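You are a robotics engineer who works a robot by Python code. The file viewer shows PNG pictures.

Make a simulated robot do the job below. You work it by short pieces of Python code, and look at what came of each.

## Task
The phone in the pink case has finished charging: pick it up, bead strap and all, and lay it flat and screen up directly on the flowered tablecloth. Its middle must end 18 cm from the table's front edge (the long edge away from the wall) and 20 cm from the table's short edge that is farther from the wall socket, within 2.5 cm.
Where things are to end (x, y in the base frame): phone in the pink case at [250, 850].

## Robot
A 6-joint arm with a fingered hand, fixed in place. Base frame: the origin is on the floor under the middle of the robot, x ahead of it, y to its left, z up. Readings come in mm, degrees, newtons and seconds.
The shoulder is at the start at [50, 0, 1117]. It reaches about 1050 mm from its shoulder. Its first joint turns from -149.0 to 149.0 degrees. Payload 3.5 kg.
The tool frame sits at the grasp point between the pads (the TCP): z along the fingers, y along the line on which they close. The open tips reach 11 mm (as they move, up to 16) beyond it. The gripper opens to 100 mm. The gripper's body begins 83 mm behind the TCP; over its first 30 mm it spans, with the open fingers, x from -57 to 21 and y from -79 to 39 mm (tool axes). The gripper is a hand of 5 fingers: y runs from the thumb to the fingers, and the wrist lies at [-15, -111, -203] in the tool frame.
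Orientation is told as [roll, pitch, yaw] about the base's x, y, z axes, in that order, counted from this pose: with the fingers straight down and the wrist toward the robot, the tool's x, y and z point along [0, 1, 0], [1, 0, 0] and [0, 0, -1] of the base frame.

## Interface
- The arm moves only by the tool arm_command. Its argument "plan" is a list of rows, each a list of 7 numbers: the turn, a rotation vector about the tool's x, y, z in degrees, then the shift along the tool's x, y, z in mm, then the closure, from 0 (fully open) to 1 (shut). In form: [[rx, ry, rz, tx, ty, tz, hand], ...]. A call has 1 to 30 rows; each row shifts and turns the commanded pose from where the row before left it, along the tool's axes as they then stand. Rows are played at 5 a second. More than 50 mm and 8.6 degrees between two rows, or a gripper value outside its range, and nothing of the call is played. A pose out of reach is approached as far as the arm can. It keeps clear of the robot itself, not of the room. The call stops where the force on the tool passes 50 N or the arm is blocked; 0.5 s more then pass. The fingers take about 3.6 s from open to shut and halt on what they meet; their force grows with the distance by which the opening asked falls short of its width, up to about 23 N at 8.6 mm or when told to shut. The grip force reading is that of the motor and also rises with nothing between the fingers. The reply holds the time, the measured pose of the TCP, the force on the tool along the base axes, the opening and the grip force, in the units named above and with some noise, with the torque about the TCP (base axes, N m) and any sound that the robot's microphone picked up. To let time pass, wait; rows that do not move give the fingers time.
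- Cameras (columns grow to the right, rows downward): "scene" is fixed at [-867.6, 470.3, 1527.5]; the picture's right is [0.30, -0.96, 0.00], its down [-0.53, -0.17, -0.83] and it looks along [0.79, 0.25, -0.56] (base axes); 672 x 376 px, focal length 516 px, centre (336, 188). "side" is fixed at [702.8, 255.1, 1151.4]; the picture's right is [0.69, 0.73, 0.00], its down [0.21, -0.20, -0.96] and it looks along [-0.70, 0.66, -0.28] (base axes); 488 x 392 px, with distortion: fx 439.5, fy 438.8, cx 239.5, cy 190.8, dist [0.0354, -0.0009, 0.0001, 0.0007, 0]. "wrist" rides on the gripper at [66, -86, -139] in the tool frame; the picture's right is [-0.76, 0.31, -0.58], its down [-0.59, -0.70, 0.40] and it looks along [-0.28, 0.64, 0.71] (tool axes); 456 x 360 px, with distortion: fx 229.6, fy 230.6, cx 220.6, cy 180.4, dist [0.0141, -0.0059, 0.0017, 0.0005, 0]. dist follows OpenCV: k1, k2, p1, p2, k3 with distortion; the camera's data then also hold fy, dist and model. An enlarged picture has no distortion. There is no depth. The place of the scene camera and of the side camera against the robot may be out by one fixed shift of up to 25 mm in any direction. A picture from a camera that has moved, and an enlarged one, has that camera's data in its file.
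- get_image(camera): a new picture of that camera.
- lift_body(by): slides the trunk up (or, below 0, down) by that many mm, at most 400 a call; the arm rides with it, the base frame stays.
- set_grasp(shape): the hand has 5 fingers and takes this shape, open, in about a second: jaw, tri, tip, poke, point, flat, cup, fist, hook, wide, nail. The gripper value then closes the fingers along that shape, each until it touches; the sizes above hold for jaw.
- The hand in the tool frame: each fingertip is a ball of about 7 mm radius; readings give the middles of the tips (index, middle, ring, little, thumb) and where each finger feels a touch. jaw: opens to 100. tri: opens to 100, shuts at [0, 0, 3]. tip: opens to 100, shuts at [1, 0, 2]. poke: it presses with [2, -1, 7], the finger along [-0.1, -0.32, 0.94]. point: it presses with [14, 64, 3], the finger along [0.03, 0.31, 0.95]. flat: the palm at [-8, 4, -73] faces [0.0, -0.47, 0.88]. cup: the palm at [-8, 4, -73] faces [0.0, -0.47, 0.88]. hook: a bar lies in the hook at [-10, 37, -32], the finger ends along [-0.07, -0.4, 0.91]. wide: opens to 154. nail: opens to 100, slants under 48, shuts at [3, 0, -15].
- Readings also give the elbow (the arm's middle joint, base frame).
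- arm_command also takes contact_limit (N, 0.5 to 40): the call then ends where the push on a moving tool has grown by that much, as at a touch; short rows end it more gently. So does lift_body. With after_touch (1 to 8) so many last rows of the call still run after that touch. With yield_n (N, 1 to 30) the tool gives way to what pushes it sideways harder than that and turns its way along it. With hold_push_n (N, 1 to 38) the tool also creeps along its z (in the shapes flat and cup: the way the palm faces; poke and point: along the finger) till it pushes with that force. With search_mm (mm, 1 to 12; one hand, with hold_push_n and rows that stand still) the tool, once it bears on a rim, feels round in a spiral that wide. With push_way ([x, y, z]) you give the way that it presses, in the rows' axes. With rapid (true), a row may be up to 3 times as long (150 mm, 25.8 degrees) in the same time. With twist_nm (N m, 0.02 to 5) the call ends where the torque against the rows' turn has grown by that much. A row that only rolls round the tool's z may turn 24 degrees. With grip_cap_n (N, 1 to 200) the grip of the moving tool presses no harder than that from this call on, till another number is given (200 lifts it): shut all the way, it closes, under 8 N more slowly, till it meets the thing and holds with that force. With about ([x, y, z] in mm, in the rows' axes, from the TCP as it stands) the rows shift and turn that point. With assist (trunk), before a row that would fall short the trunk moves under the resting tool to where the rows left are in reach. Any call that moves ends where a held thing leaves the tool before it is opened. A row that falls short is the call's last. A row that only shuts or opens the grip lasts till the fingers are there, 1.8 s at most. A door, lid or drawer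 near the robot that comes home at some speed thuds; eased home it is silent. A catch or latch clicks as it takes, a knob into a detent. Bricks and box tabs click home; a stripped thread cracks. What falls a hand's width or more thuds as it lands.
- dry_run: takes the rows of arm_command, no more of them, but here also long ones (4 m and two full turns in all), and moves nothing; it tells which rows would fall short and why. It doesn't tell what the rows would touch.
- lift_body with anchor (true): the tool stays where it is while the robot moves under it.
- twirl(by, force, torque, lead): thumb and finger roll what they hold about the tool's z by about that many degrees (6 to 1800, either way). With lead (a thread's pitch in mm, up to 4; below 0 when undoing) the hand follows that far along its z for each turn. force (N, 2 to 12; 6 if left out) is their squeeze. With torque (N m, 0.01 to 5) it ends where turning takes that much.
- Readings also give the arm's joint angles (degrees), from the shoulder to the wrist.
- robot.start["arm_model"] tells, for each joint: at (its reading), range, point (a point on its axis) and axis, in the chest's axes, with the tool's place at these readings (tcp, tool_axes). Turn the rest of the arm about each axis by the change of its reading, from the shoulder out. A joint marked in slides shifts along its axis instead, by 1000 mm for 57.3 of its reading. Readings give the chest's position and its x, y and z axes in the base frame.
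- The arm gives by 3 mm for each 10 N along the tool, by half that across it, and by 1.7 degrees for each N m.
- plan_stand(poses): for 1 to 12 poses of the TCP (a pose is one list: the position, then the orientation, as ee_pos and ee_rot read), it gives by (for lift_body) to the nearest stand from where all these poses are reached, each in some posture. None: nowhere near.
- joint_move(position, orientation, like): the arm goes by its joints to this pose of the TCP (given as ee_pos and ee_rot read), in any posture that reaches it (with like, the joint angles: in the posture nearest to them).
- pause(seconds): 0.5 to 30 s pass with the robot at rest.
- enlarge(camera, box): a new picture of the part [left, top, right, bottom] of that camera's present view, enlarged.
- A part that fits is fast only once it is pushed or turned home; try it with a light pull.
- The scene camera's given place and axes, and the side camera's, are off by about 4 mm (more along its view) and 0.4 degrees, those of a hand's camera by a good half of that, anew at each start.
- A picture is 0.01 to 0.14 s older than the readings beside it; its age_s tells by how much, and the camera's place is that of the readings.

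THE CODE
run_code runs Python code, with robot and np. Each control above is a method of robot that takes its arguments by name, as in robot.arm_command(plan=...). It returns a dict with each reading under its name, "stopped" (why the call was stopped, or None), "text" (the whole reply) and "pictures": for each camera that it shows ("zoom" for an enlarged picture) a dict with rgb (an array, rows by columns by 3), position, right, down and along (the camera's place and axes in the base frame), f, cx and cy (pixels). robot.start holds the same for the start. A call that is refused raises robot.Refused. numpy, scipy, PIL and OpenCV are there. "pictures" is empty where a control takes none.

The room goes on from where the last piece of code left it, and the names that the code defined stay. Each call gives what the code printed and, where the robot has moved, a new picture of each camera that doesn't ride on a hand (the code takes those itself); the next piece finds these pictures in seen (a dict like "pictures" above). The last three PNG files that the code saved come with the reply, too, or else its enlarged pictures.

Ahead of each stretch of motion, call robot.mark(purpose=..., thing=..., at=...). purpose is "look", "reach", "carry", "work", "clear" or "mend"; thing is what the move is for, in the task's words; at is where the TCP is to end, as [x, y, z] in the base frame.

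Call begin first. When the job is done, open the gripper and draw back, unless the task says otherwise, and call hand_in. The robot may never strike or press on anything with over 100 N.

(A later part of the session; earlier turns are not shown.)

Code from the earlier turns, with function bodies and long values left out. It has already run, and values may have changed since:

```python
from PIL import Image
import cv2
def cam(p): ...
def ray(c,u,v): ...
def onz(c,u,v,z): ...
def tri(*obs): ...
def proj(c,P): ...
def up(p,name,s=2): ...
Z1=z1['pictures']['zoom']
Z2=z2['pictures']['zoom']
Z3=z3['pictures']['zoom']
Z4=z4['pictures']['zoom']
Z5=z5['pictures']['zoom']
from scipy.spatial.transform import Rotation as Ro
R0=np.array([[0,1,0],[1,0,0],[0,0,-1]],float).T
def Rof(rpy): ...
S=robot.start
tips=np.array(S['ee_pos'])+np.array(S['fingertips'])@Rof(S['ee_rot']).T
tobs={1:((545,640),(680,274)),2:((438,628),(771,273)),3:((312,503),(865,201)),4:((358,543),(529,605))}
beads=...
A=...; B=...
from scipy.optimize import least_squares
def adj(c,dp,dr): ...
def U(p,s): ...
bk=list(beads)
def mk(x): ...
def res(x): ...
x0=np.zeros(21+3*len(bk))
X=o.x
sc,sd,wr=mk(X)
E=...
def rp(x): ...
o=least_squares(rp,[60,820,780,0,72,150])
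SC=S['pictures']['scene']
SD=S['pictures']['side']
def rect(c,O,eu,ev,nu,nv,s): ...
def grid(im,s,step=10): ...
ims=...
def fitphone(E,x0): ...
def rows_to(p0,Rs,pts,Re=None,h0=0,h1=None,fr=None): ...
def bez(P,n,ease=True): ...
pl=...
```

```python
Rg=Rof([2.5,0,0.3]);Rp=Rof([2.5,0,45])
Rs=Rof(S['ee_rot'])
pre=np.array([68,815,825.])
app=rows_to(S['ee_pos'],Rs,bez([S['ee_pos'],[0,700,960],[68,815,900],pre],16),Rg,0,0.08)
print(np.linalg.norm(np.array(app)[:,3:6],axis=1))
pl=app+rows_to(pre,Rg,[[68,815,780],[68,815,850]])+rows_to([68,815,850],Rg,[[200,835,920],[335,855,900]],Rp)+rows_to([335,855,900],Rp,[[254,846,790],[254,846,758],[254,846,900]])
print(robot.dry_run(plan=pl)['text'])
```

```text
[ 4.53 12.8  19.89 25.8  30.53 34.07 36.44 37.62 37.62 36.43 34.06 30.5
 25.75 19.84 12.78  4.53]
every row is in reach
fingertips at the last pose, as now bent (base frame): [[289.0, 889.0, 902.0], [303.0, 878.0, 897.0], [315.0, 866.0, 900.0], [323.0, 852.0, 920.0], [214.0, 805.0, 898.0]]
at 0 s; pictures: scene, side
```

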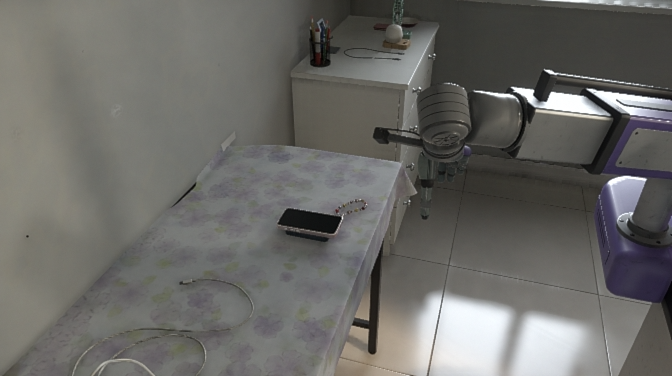

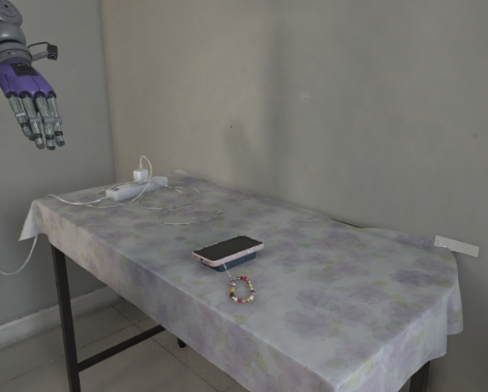

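```python
pre=np.array([68,815,812.])
app=rows_to(S['ee_pos'],Rs,bez([S['ee_pos'],[0,700,960],[68,815,900],pre],17),Rg,0,0.08)
robot.mark(purpose='reach',thing='phone in the pink case',at=[68,815,779])
r=robot.arm_command(plan=app);print(r['text'])
W1=robot.get_image(camera='wrist')['pictures']['wrist']
A1=robot.enlarge(camera='scene',box=[266,180,378,255])['pictures']['zoom']
B1=robot.enlarge(camera='side',box=[185,205,280,285])['pictures']['zoom']
up(W1,'a.png',3);up(A1,'b.png');up(B1,'c.png')
```

```text
clock: 4.5
ee_pos: [69.4, 815.5, 812.7]
ee_rot: [2.7, 0.2, 0.3]
force: [0.6, -0.5, 0.9]
moment: [0.02, 0.01, -0.03]
finger_gap: 93.3
grip_force: 0.1
shape: jaw
fingertips: [[5.6, 51.7, 0.3], [-11.1, 52.8, 4.5], [-27.1, 53.3, 1.1], [-43.1, 51.1, -20.7], [-0.3, -54.1, 3.4]]
joint angles: [-96.6, 82.8, 0.0, 18.3, -37.0, -85.8, 101.1]
elbow: [-31.6, 689.1, 1032.5]
joints allow a turn about the tool's z of: [0.0, -170.0]
trunk travel left (down, up): [-612.0, 98.0]
chest position: [-0.5, 3.3, 1117.3]
chest axes: [[1.0, 0.0, 0.0008], [0.0, 1.0, -0.0026], [-0.0008, 0.0026, 1.0]]
at 4 s; pictures: scene, side, a.png, b.png, c.png
```

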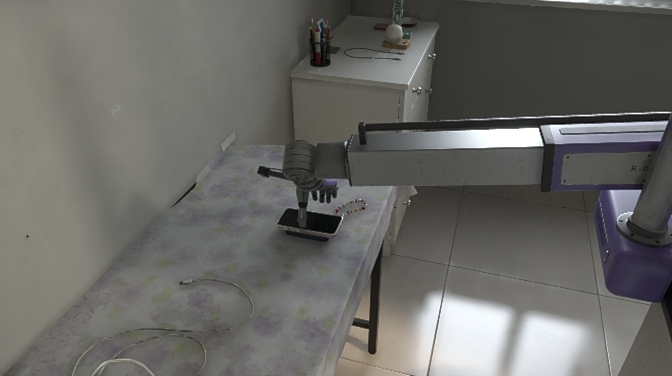

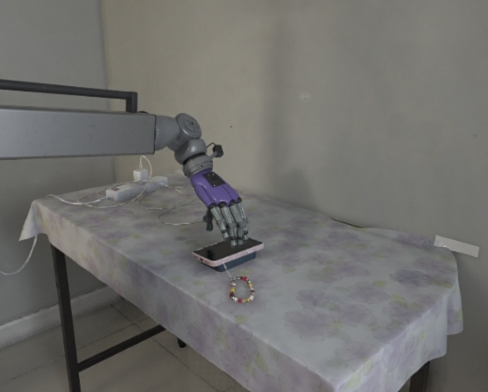

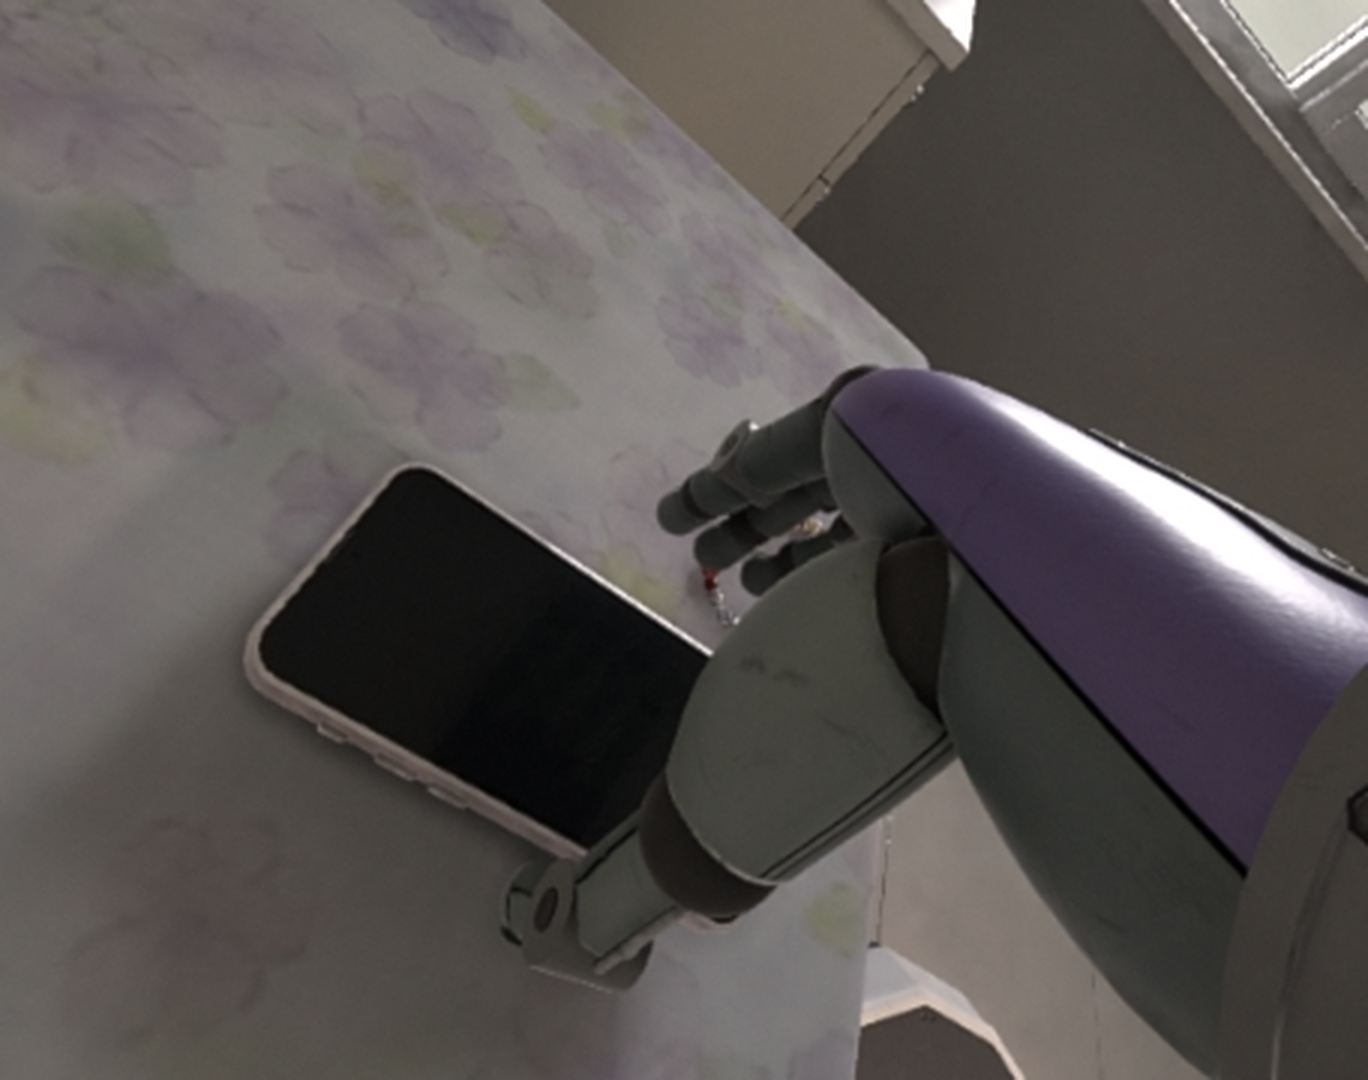

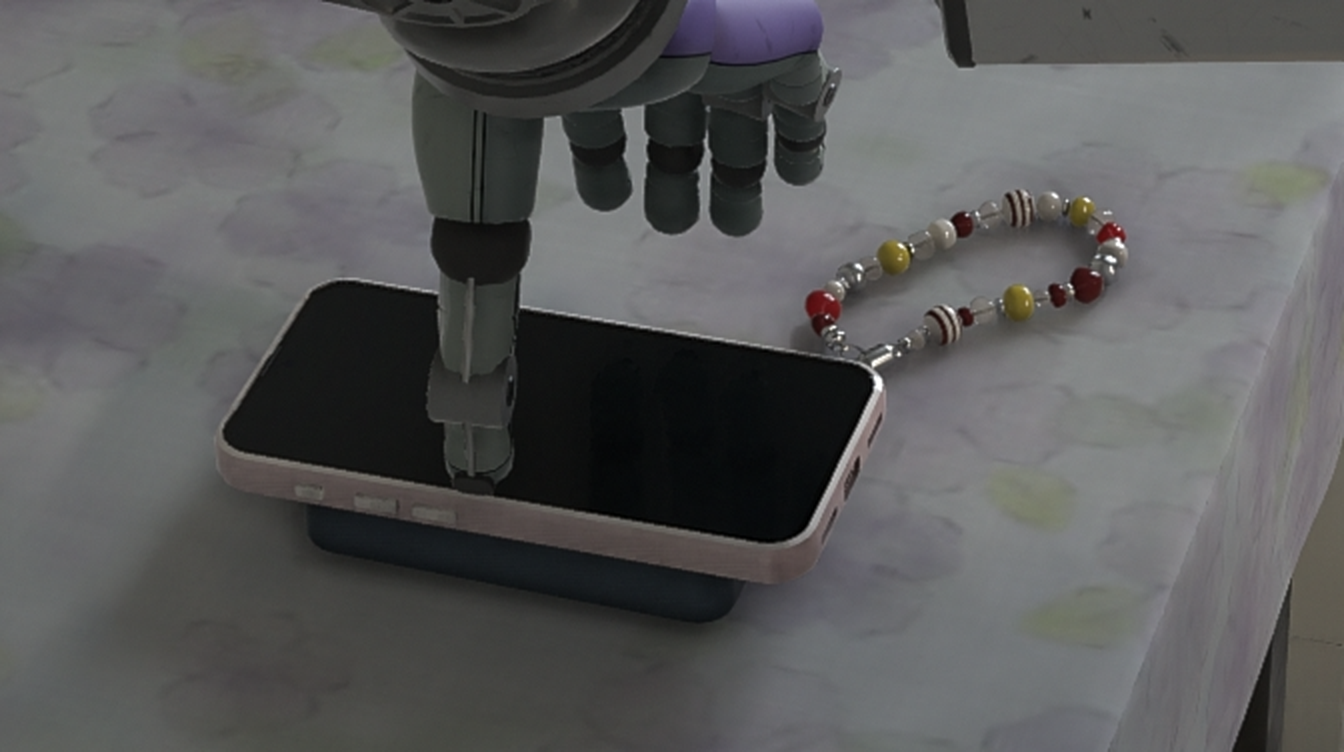

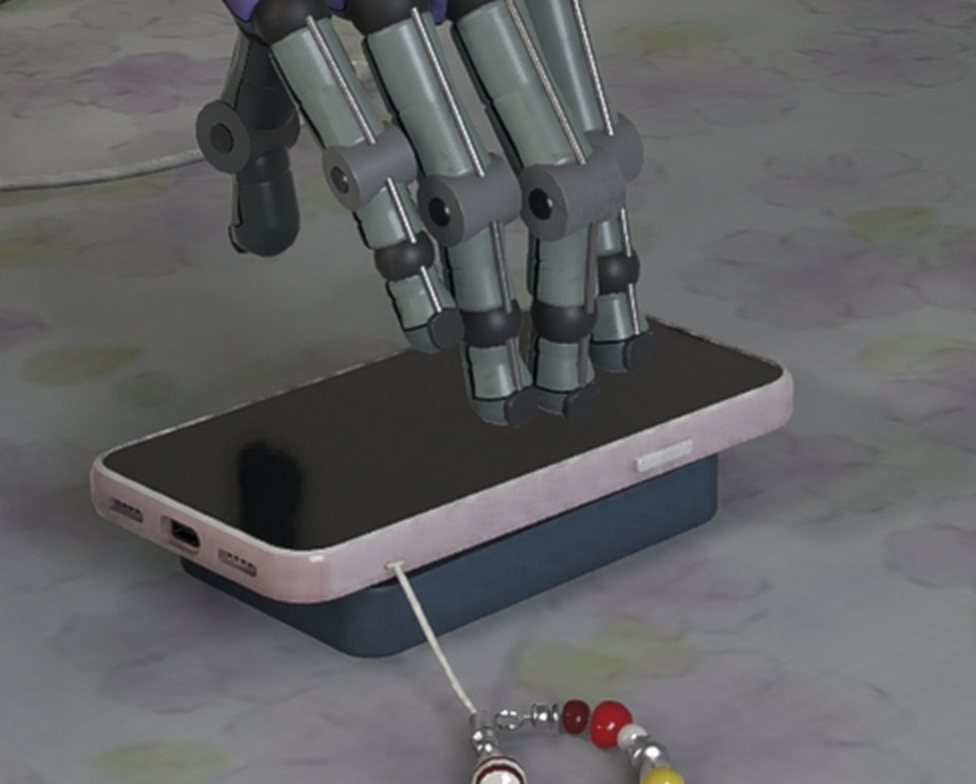

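```python
tips1=np.array(r['ee_pos'])+np.array(r['fingertips'])@Rof(r['ee_rot']).T
print(tips1)
for t in tips1: print(proj(sc(A1),t)*2+.5,proj(sd(B1),t)*2+.5,proj(wr(W1),t)*3+1)
for i,(a,b) in {0:((604,183),(618,344)),1:((671,207),(560,387)),2:((736,210),(501,394)),3:((799,160),(430,324)),4:((479,455),(267,223))}.items():
    p,e=tri((sc(A1),*U(a,2)),(sd(B1),*U(b,2)));print(i,p-tips1[i],e)
C1=robot.enlarge(camera='wrist',box=[72,145,252,295])['pictures']['zoom'];up(C1,'a.png',3)
for a,b in (((309,492),(330,735)),((377,505),(393,768)),((434,516),(448,797))):
    print(tri((sc(A1),*U(a,2)),(wr(W1),*U(b,3))))
ims=[grid(rect(c,[10,910,781],[1,0,0],[0,-1,0],120,180,4),4) for c in (sc(A1),sd(B1),wr(C1))]
Image.fromarray(np.hstack(ims)).save('b.png')
```

```text
[[121.07 821.38 812.48]
 [122.24 804.9  807.5 ]
 [122.83 788.76 810.14]
 [120.79 771.74 831.17]
 [ 15.29 815.08 809.48]]
[619.83 177.53] [622.96 346.18] [681.08 507.37]
[685.46 202.81] [569.05 392.04] [714.3  543.23]
[748.69 203.73] [513.09 402.92] [758.98 567.77]
[812.16 148.88] [442.84 325.98] [846.02 577.23]
[494.13 445.93] [273.3  230.58] [545.37 880.31]
0 [-3.37  2.55 -0.66] [0.8, 0.8]
1 [-3.86  1.94  0.06] [0.9, 0.9]
2 [-4.66  1.47  0.47] [0.5, 0.5]
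3 [-4.84  1.48 -0.96] [0.6, 0.6]
4 [-4.46  2.    0.13] [0.1, 0.1]
(array([ 27.93, 866.95, 774.89]), [1.1, 1.1])
(array([ 28.47, 850.11, 774.51]), [0.9, 0.9])
(array([ 28.33, 835.25, 775.12]), [1.4, 1.4])
at 4 s; pictures: a.png, b.png
```

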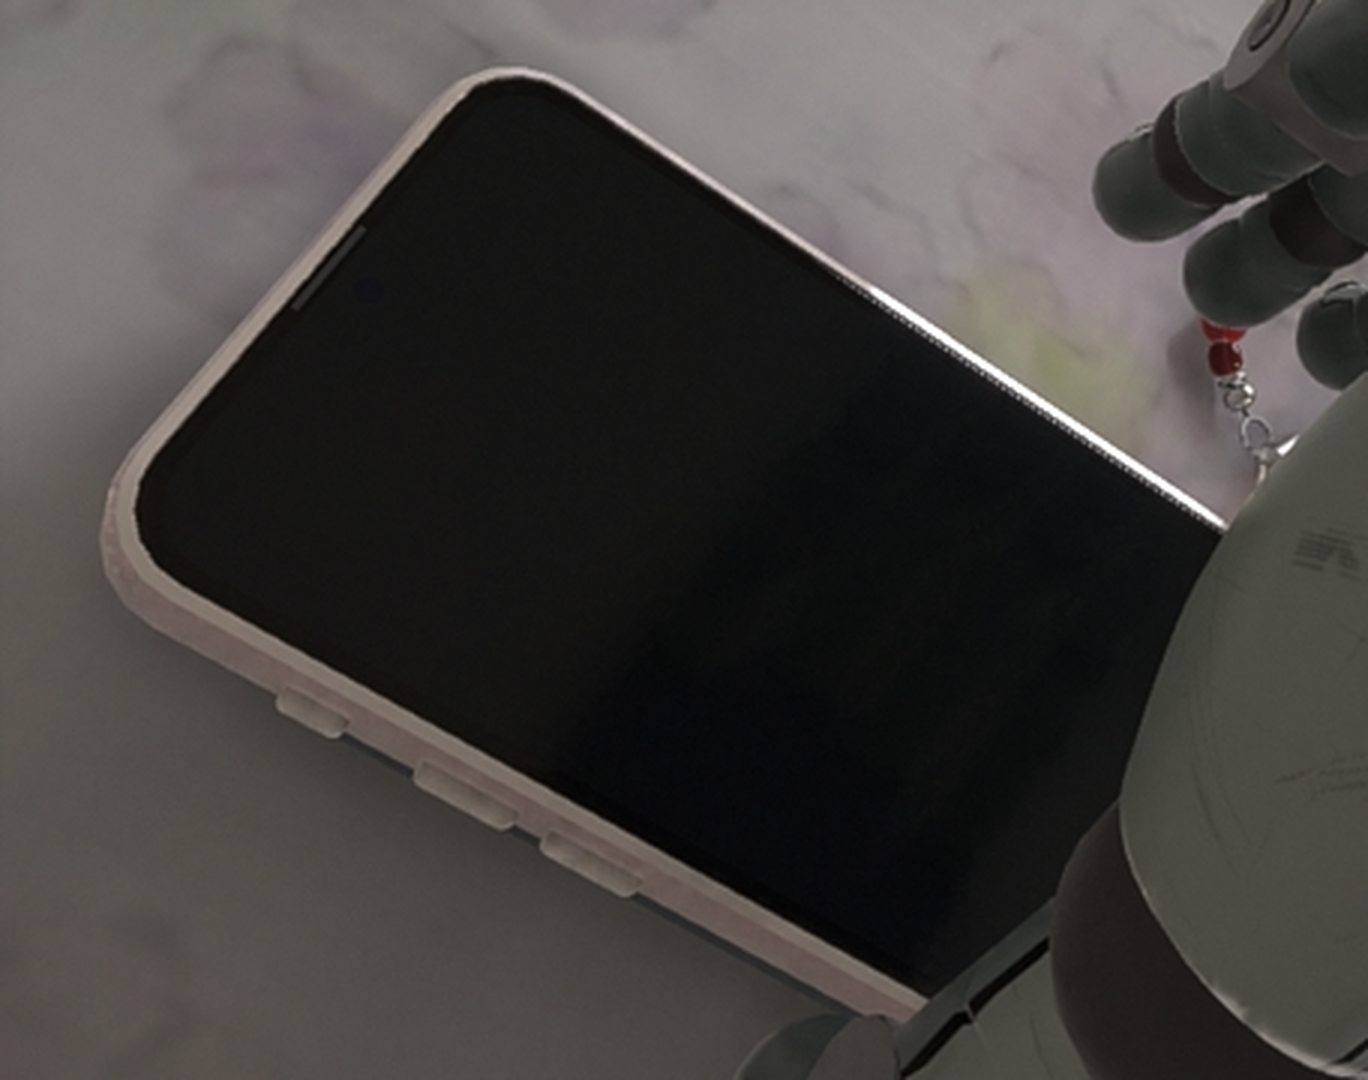

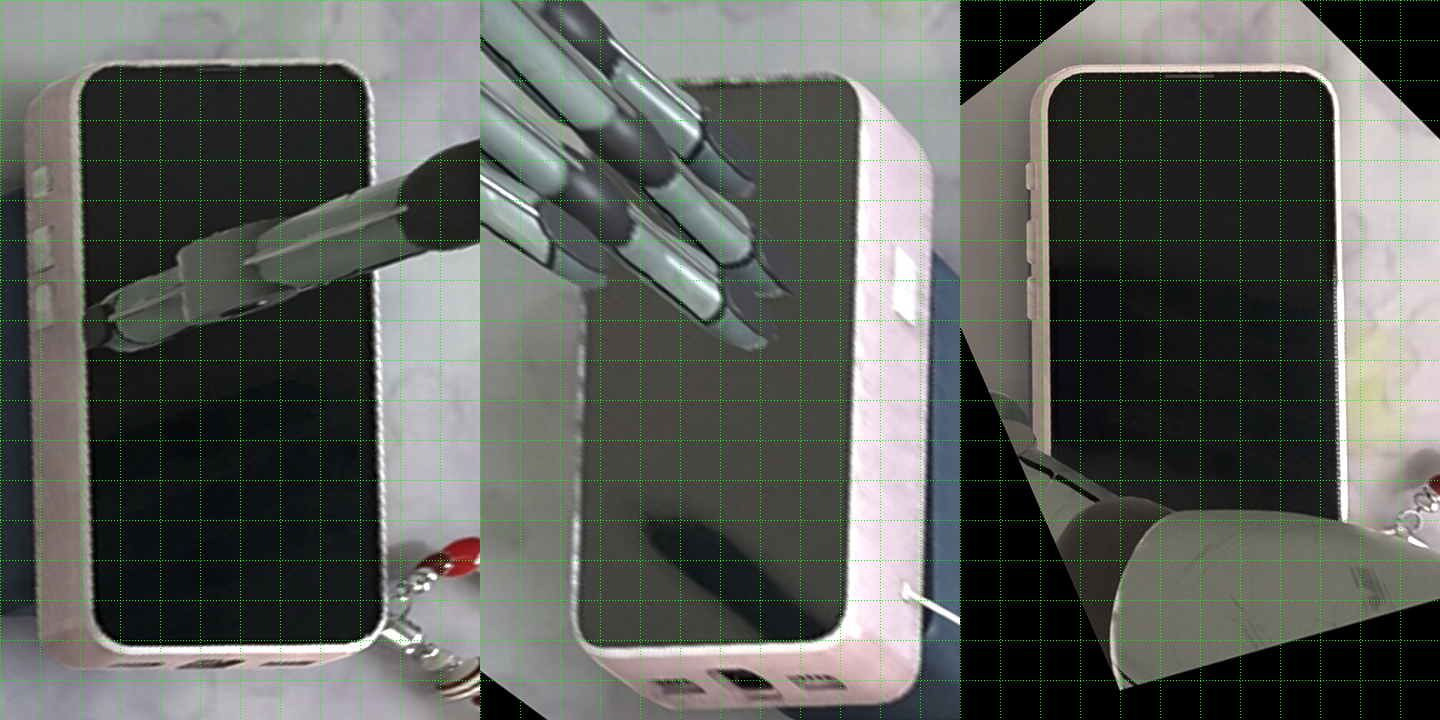

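```python
t1obs={0:((604,183),(618,344)),1:((671,207),(560,387)),2:((736,210),(501,394)),3:((799,160),(430,324)),4:((479,455),(267,223))}
bt=[((309,493),(305,719)),((377,506),(462,803)),((434,517),(587,872))]
def res2(x):
    sc,sd,wr=mk(x);n=21+3*len(bk);rr=list(res(x[:n]))
    for i,(a,b) in t1obs.items():
        rr+=list((proj(sc(A1),tips1[i])-U(a,2))/1.5)+list((proj(sd(B1),tips1[i])-U(b,2))/1.5)
    for j,(a,c) in enumerate(bt):
        P=x[n+3*j:n+3*j+3];rr+=list(proj(sc(A1),P)-U(a,2))+list((proj(wr(C1),P)-U(c,3))/1.5)
    P=x[n+9:n+12];rr+=list(proj(sc(A1),P)-U((823,324),2))+list(proj(sd(B1),P)-U((575,716),2))+list((proj(wr(C1),P)-U((1225,356),3))/1.5)
    return np.array(rr)
o=least_squares(res2,np.r_[X,28,867,775,28,850,775,28,835,775,150,780,755]);X2=o.x;print(X2.reshape(-1,3),o.cost)
sc,sd,wr=mk(X2)
for i,(a,b) in t1obs.items():
    p,e=tri((sc(A1),*U(a,2)),(sd(B1),*U(b,2)));print(i,p-tips1[i],e)
for t in tips1[:3]:print(proj(wr(C1),t)*3+1)
E={'L':[(sc(Z1),U((260,455),2)),(sc(Z1),U((500,498),2)),(sc(Z1),U((740,540),2)),(sd(Z2),U((200,244),2)),(sd(Z2),U((560,122),2)),(wr(Z3),U((5,592),3)),(wr(Z3),U((430,875),3)),(wr(C1),U((200,591),3)),(wr(C1),U((920,993),3))],
'R':[(sc(Z1),U((380,284),2)),(sc(Z1),U((830,358),2)),(sd(Z2),U((380,334),2)),(sd(Z2),U((750,196),2)),(wr(Z3),U((5,134),3)),(wr(Z3),U((720,644),3)),(wr(C1),U((600,113),3)),(wr(C1),U((1215,527),3))],
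'B':[(sc(Z1),U((870,397),2)),(sc(Z1),U((812,518),2)),(sd(Z2),U((180,271),2)),(sd(Z2),U((300,330),2)),(wr(Z3),U((740,726),3)),(wr(Z3),U((545,868),3))],
'T':[(sc(Z1),U((303,302),2)),(sc(Z1),U((230,417),2)),(sd(Z2),U((630,122),2)),(sd(Z2),U((760,173),2)),(wr(C1),U((455,106),3)),(wr(C1),U((160,458),3))]}
print(*fitphone(E,[68,821,781,0,0,0,71,147]))
```

```text
[[ 16.64  -9.75   7.03]
 [  0.79   1.    -3.22]
 [  0.4   -0.18   0.09]
 [ -0.12  -1.4    3.5 ]
 [ -0.01   0.13   0.15]
 [  2.45  -1.32  -1.3 ]
 [ -0.23  -0.08  -0.38]
 [163.31 779.79 755.45]
 [188.92 768.64 755.51]
 [223.64 727.83 754.97]
 [179.27 732.76 755.33]
 [164.74 748.33 755.09]
 [219.91 743.92 755.08]
 [191.99 718.25 755.28]
 [ 72.17 744.24 776.58]
 [ 31.69 865.7  774.56]
 [ 31.9  848.49 774.5 ]
 [ 31.82 834.05 774.67]
 [155.95 776.98 755.36]] 21.160690698795612
0 [ 0.72  0.72 -0.44] [0.4, 0.4]
1 [0.2  0.19 0.27] [0.6, 0.6]
2 [-0.66 -0.19  0.64] [0.2, 0.2]
3 [-0.92 -0.07 -0.9 ] [0.3, 0.3]
4 [-0.49  0.15  0.6 ] [0.3, 0.3]
[1144.29  186.06]
[1225.68  272.79]
[1334.86  332.16]
[ 71.81 819.48 780.84  -0.93  -1.13   0.17  70.77 145.32] [ 0.26  0.08  0.24  0.49  0.7  -0.29 -0.38 -0.44 -0.65  0.33  0.72 -0.07
  0.17 -0.57  0.25 -0.39 -0.43  0.02 -0.03  0.7  -0.47 -0.02 -0.19  0.33
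  0.17  1.15 -0.27 -0.53 -0.85]
at 4 s; pictures: none, as the robot has not moved
```

```python
def pose(r): return np.array(r['ee_pos'],float),Rof(r['ee_rot'])
p,R=pose(r);G=np.array([72,815.5,779.3]);Rg=Rof([2.0,0,0.2])
robot.mark(purpose='reach',thing='phone in the pink case',at=G.tolist())
pl=rows_to(p,R,bez([p,G+[0,0,15],G],6),Rg,0.08,0.10)+[[0,0,0,0,0,0,0.40],[0,0,0,0,0,0,0.40],[0,0,0,0,0,0,0.40]]
r=robot.arm_command(plan=pl,grip_cap_n=12);print(r['text'])
def shots(b1=[266,180,378,255],b2=[185,205,280,285]):
    global W,A,B
    W=robot.get_image(camera='wrist')['pictures']['wrist']
    A=robot.enlarge(camera='scene',box=b1)['pictures']['zoom']
    B=robot.enlarge(camera='side',box=b2)['pictures']['zoom']
    up(W,'a.png',2);up(A,'b.png');up(B,'c.png')
shots()
```

```text
clock: 7.6
ee_pos: [70.7, 816.3, 779.6]
ee_rot: [2.1, 0.1, 0.2]
force: [-0.9, 0.4, 0.1]
mean force: [-0.5, -0.02, 0.37]
moment: [0.02, 0.04, 0.05]
finger_gap: 68.6
grip_force: 12.1
shape: jaw
fingertips: [[5.9, 41.4, 4.3], [-10.9, 41.8, 4.4], [-28.4, 42.2, -0.5], [-42.9, 35.4, -13.6], [-0.3, -44.4, 2.1]]
touch: [[6.6, 35.9, -2.5], [-10.6, 36.0, 4.0], [-26.7, 36.2, 0.8], -, [-0.8, -39.2, 2.5]]
joint angles: [-96.4, 80.4, 0.0, 18.7, -37.2, -84.2, 102.0]
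elbow: [-28.5, 694.7, 1001.5]
joints allow a turn about the tool's z of: [0.0, -160.0]
trunk travel left (down, up): [-612.0, 98.0]
chest position: [-0.6, 3.2, 1117.3]
chest axes: [[1.0, 0.0, 0.0008], [0.0, 1.0, -0.0025], [-0.0008, 0.0025, 1.0]]
at 8 s; pictures: scene, side, a.png, b.png, c.png
```

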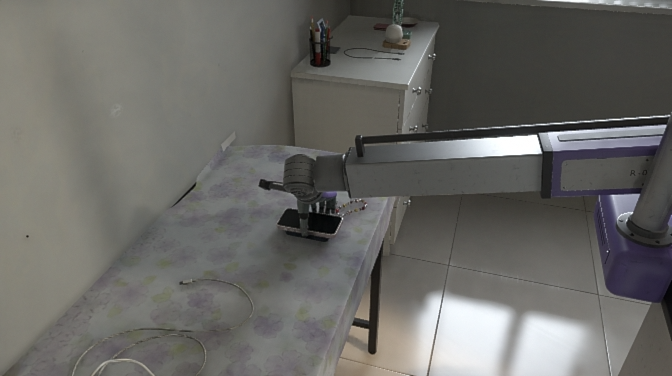

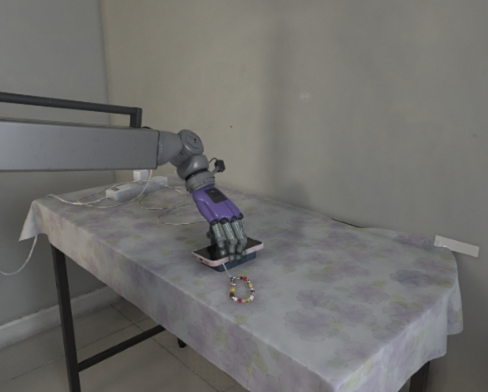

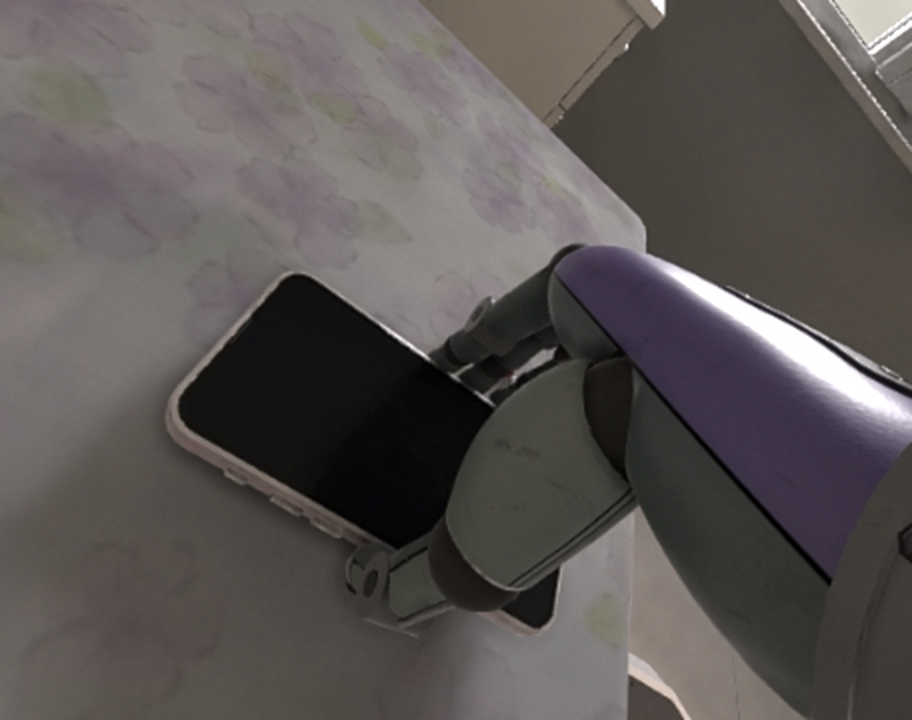

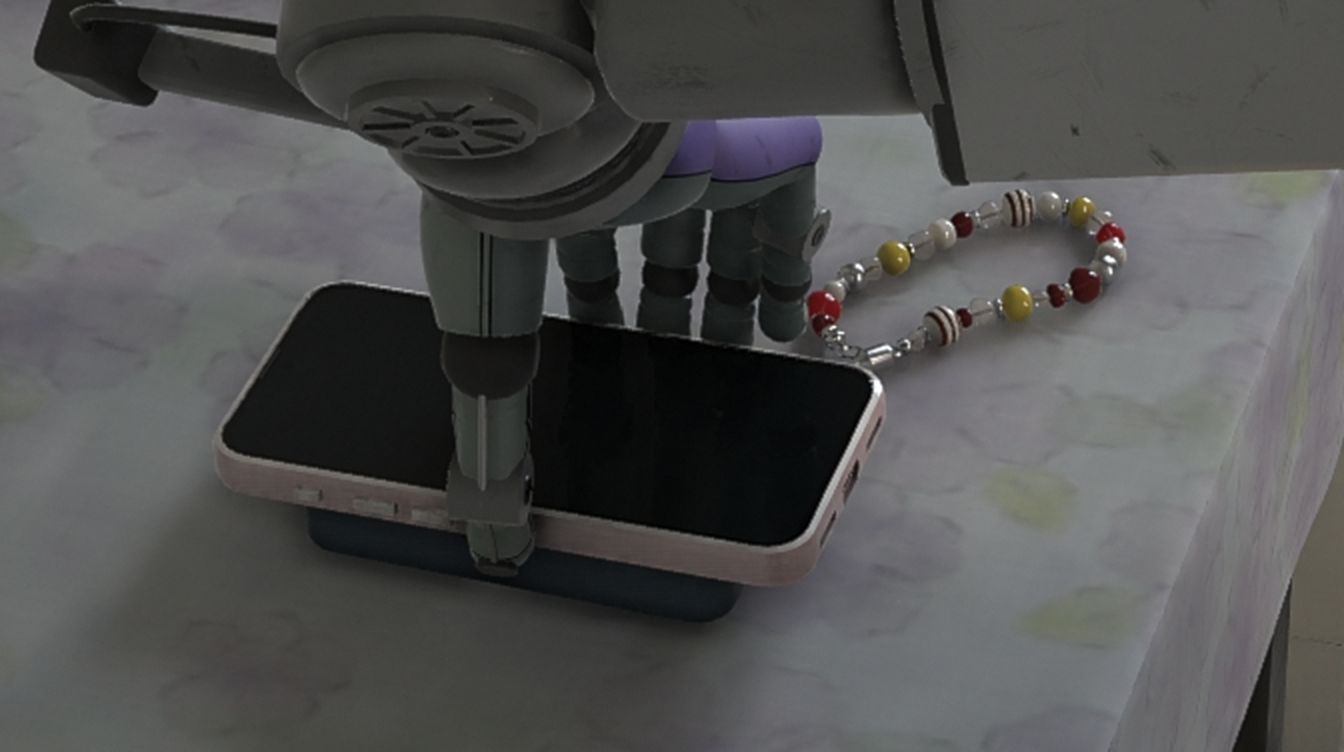

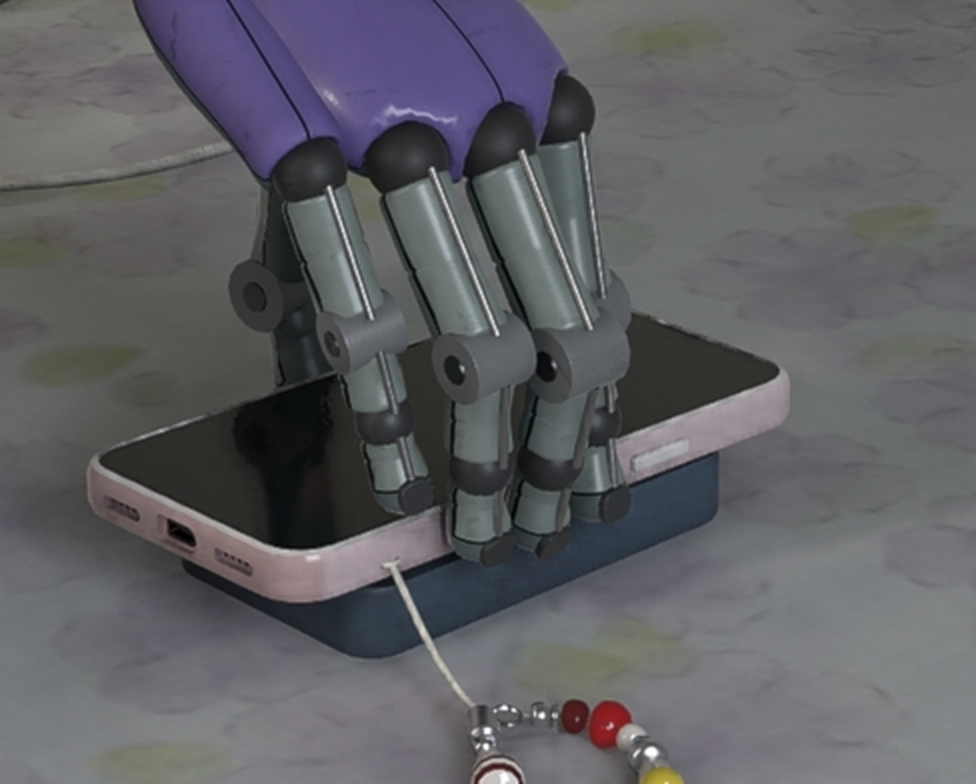

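```python
rG=r;WG=W
p,R=pose(r)
robot.mark(purpose='carry',thing='phone in the pink case',at=[254,848,760])
r=robot.arm_command(plan=rows_to(p,R,[p+[0,0,d] for d in (3,9,17,26,32)],None,0.4));print(r['text'])
shots(b2=[180,200,290,305])
```

```text
clock: 9.1
ee_pos: [72.1, 814.8, 812.0]
ee_rot: [2.1, 0.1, 0.2]
force: [0.5, 0.1, -2.3]
moment: [-0.02, 0.01, -0.01]
finger_gap: 68.3
grip_force: 12.0
shape: jaw
fingertips: [[5.9, 41.4, 4.3], [-10.9, 41.8, 4.4], [-28.4, 42.2, -0.5], [-42.9, 35.4, -13.6], [-0.3, -44.4, 2.1]]
touch: [[6.2, 36.3, -0.4], [-11.3, 35.8, 4.2], [-27.8, 36.0, -0.3], -, [-0.6, -39.3, 3.3]]
joint angles: [-96.5, 82.8, 0.0, 18.3, -37.1, -86.1, 100.6]
elbow: [-27.2, 691.2, 1029.7]
joints allow a turn about the tool's z of: [0.0, -160.0]
trunk travel left (down, up): [-612.0, 98.0]
chest position: [-0.5, 3.5, 1117.3]
chest axes: [[1.0, 0.0, 0.0007], [0.0, 1.0, -0.0027], [-0.0007, 0.0027, 1.0]]
at 9 s; pictures: scene, side, a.png, b.png, c.png
```

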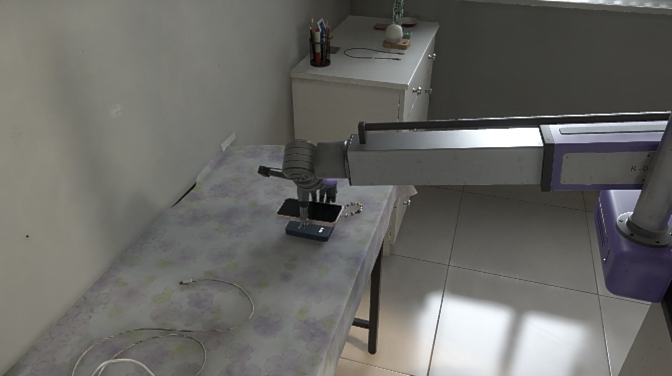

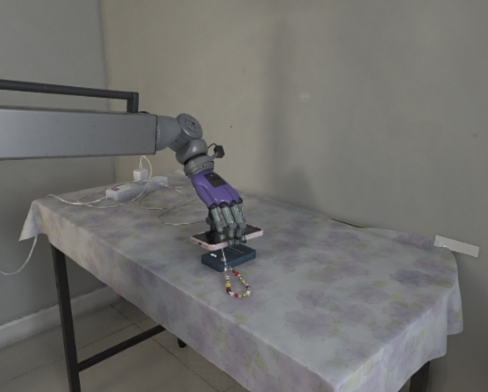

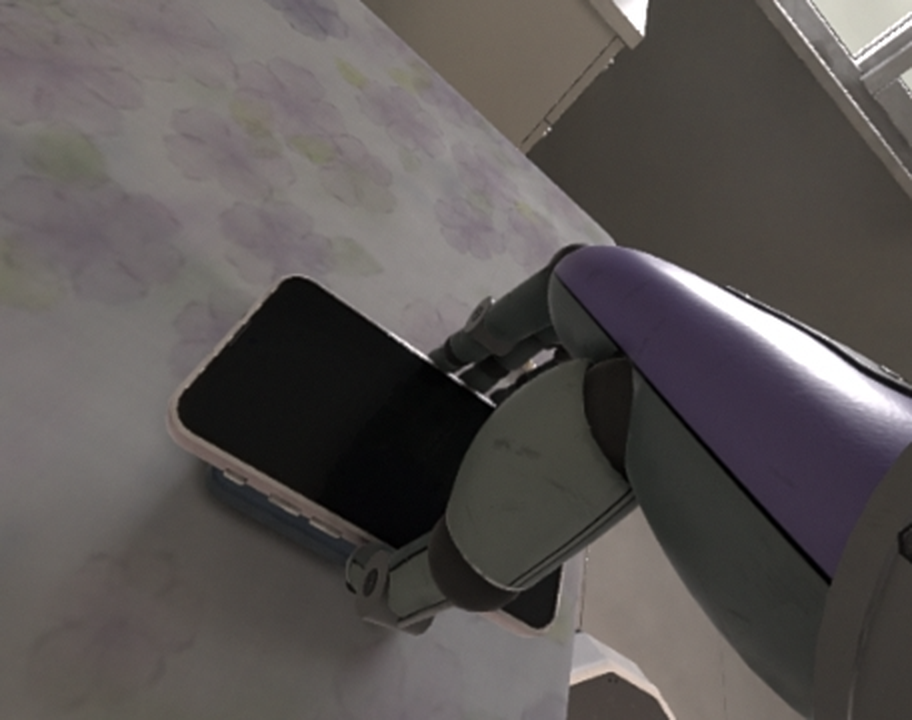

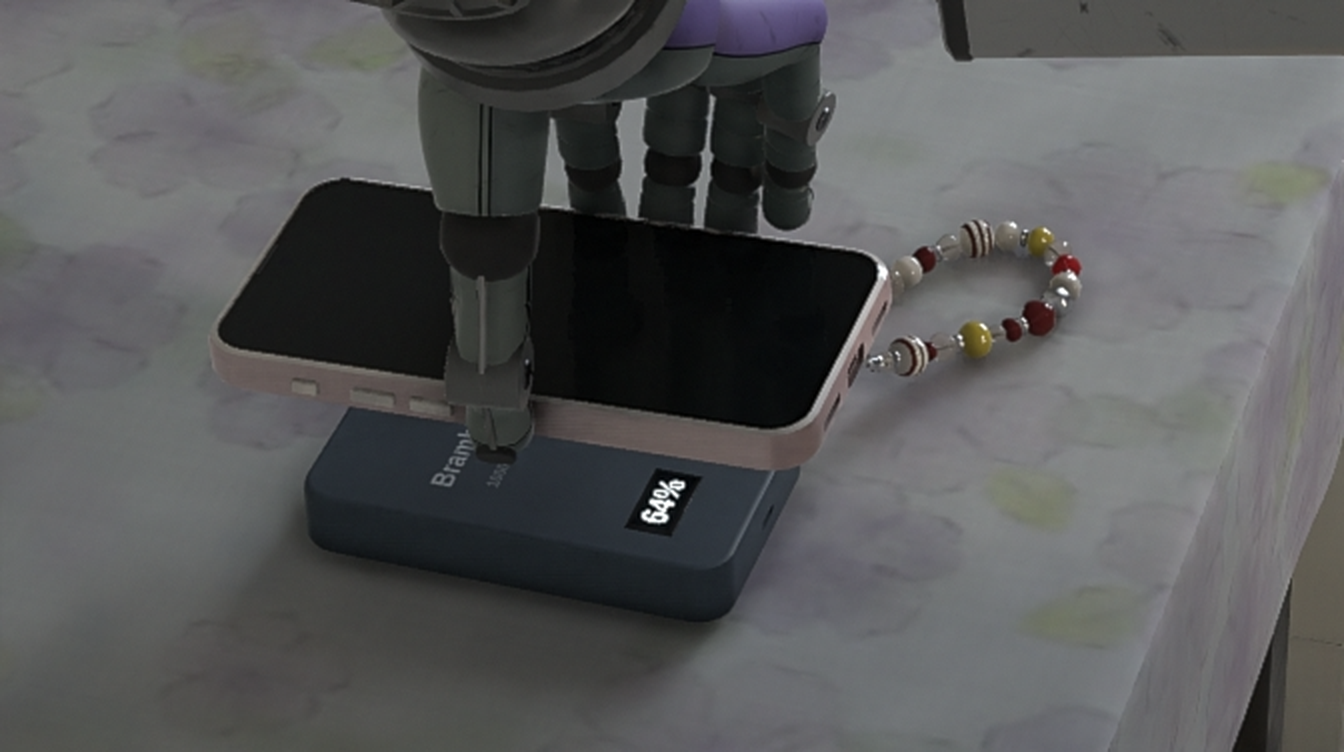

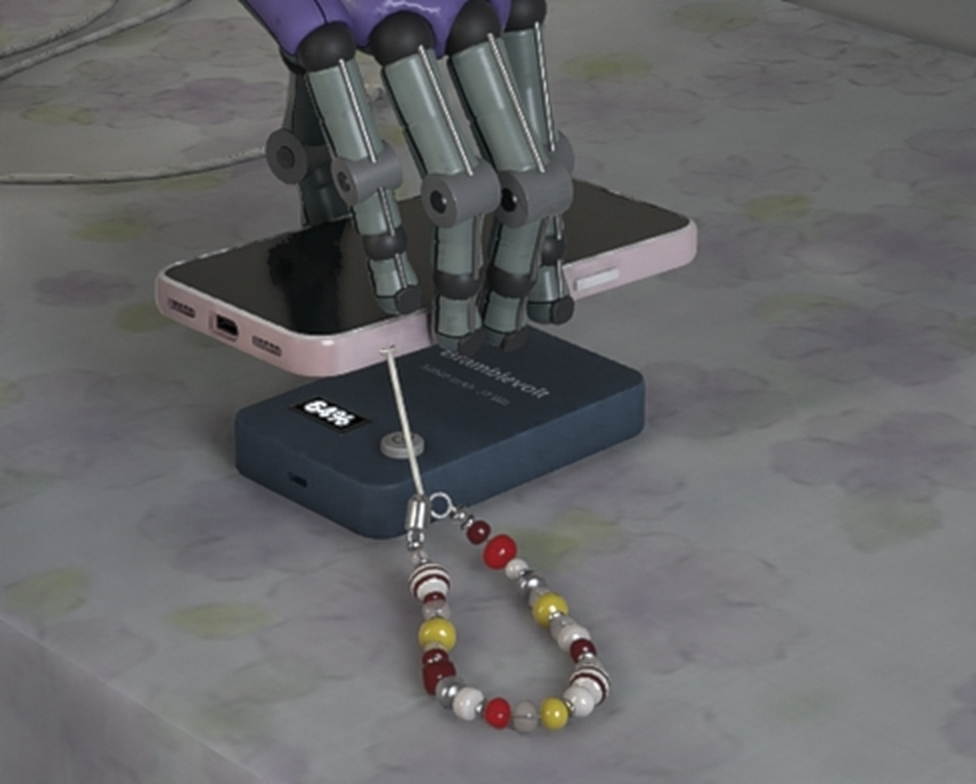

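```python
C=robot.enlarge(camera='wrist',box=[75,128,295,325])['pictures']['zoom']
from scipy.ndimage import map_coordinates
def edgefit(views,x0,Wd=71.0,Ld=145.6):
    # views: list of (camera, {edge:[t ranges]}); finds the dark-to-light step at the screen's border
    x=np.array(x0,float)
    for it in range(3):
        Rm=Ro.from_euler('xyz',x[3:6],degrees=True).as_matrix();E={k:[] for k in 'LRBT'}
        for c,sel in views:
            g=c['rgb'].astype(float).mean(2)
            for k,ts in sel.items():
                for t in ts:
                    n={'L':[-1,0,0],'R':[1,0,0],'B':[0,-1,0],'T':[0,1,0]}[k];n=np.array(n,float)
                    tv=np.array([0,1.,0]) if k in 'LR' else np.array([1.,0,0])
                    q=n*[Wd/2,Ld/2,0]+tv*t
                    a=proj(c,x[:3]+Rm@q);tt=proj(c,x[:3]+Rm@(q+tv))-a;nn=np.array([tt[1],-tt[0]]);nn/=np.linalg.norm(nn)
                    if nn@(proj(c,x[:3]+Rm@(q+n))-a)<0:nn=-nn
                    s=np.arange(-7,7,.1);P=a+s[:,None]*nn;v=map_coordinates(g,[P[:,1],P[:,0]],order=1)
                    lo=v[:10].mean()
                    if v.max()-lo<25 or lo>65:continue
                    i=np.argmax(v>lo+min((v.max()-lo)/2,55));E[k].append((c,tuple(P[i])))
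        y,f=fitphone(E,np.r_[x[:6],Wd,Ld]);x=y
    return x,f
x,f=edgefit([(sc(A),{'L':[-55,-40,-25,25,40,55],'R':[-58,52,58],'B':[-20,0,20],'T':[-20,20]}),(sd(B),{'L':[-55,-45,-35],'R':[-55,15,30,55],'B':[-20,0,20],'T':[-15,0,20]}),(wr(C),{'L':[15,30,45,58],'R':[15,30,45,58],'T':[-22,-12,12,22]})],[71.5,818,813,-1.5,-1,0.2])
print(x,f);PHh=x;rH=r
```

```text
[ 70.2  818.52 813.64  -2.51  -1.13   0.25  70.02 146.34] [ 0.01  0.22  0.44  0.59  0.88  1.1   0.67  0.13 -0.56 -1.03 -0.93 -0.8
 -0.73  0.46  1.49  1.57  0.69 -2.67  0.8   0.93 -1.65 -0.56 -0.54 -0.53
  0.32  0.18 -0.03 -0.09 -0.19 -0.19 -0.39 -0.61 -0.43 -1.42 -0.02  0.93
  0.8   0.57  0.58]
at 9 s; pictures: 029_zoom.png
```

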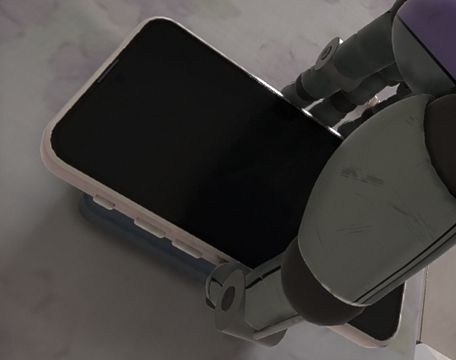

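```python
from scipy.interpolate import CubicSpline
p,R=pose(r)
Rph=Ro.from_euler('xyz',PHh[3:6],degrees=True).as_matrix()
Rp=Ro.from_euler('z',30,degrees=True).as_matrix()@Rph.T@R
off=R.T@(PHh[:3]-p)
T=np.array([250,850,762.3])-Rp@off;print(off,T)
K=np.array([p,[100,815,862],[170,825,895],[270,843,903],[335,853,898],[348,855,884],[332,854,869],[295,851,843],[268,848.5,810],[T[0]+3,T[1],778]])
s=np.r_[0,np.cumsum(np.linalg.norm(np.diff(K,axis=0),axis=1)**.5)]
cs=CubicSpline(s,K,bc_type='natural');n=30
u=np.arange(1,n+1)/n;u=0.55*u+0.45*u*u*(3-2*u)
pts=cs(u*s[-1]);fr=np.clip(u*s[-1]/s[3],0,1)
pl=rows_to(p,R,pts,Rp,0.4,0.4,fr)
print(np.linalg.norm(np.array(pl)[:,3:6],axis=1),np.linalg.norm(np.array(pl)[:,:3],axis=1).max())
d=robot.dry_run(plan=pl)['text'];print(d)
if 'every row is in reach' in d:
    robot.mark(purpose='carry',thing='phone in the pink case',at=T.tolist())
    r=robot.arm_command(plan=pl);print(r['text'])
    shots([255,135,375,215],[255,230,420,345])
```

```text
[ 3.79 -1.89 -1.5 ] [253.43 847.76 760.46]
[ 9.53 10.83 12.   13.12 14.42 16.24 18.35 20.48 22.37 23.84 24.9  25.4
 25.22 24.17 21.82 18.3  14.39  9.7   9.87 14.   15.51 15.77 15.28 14.32
 13.11 11.76 10.4   9.24  8.19  7.14] 2.84777453354771
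every row is in reach
fingertips at the last pose, as now bent (base frame): [[289.0, 874.0, 774.0], [297.0, 860.0, 773.0], [306.0, 845.0, 775.0], [309.0, 828.0, 788.0], [217.0, 826.0, 776.0]]
clock: 15.7
ee_pos: [257.1, 847.7, 779.3]
ee_rot: [4.4, 1.1, 29.9]
force: [0.0, -0.9, -2.4]
moment: [-0.01, -0.01, -0.02]
finger_gap: 68.2
grip_force: 11.8
shape: jaw
fingertips: [[5.9, 41.4, 4.3], [-10.9, 41.8, 4.4], [-28.4, 42.2, -0.5], [-42.9, 35.4, -13.6], [-0.3, -44.4, 2.1]]
touch: [[6.0, 35.8, -0.7], [-10.8, 35.8, 4.0], [-28.0, 35.5, 0.4], -, [-0.1, -38.7, 3.2]]
joint angles: [-80.4, 80.2, 0.0, 17.6, -29.7, -56.4, 63.5]
elbow: [162.4, 668.9, 998.4]
joints allow a turn about the tool's z of: [10.0, -90.0]
trunk travel left (down, up): [-612.0, 98.0]
chest position: [-0.4, 3.1, 1117.5]
chest axes: [[1.0, 0.0, 0.0002], [0.0, 1.0, -0.0027], [-0.0002, 0.0027, 1.0]]
at 16 s; pictures: scene, side, a.png, b.png, c.png
```

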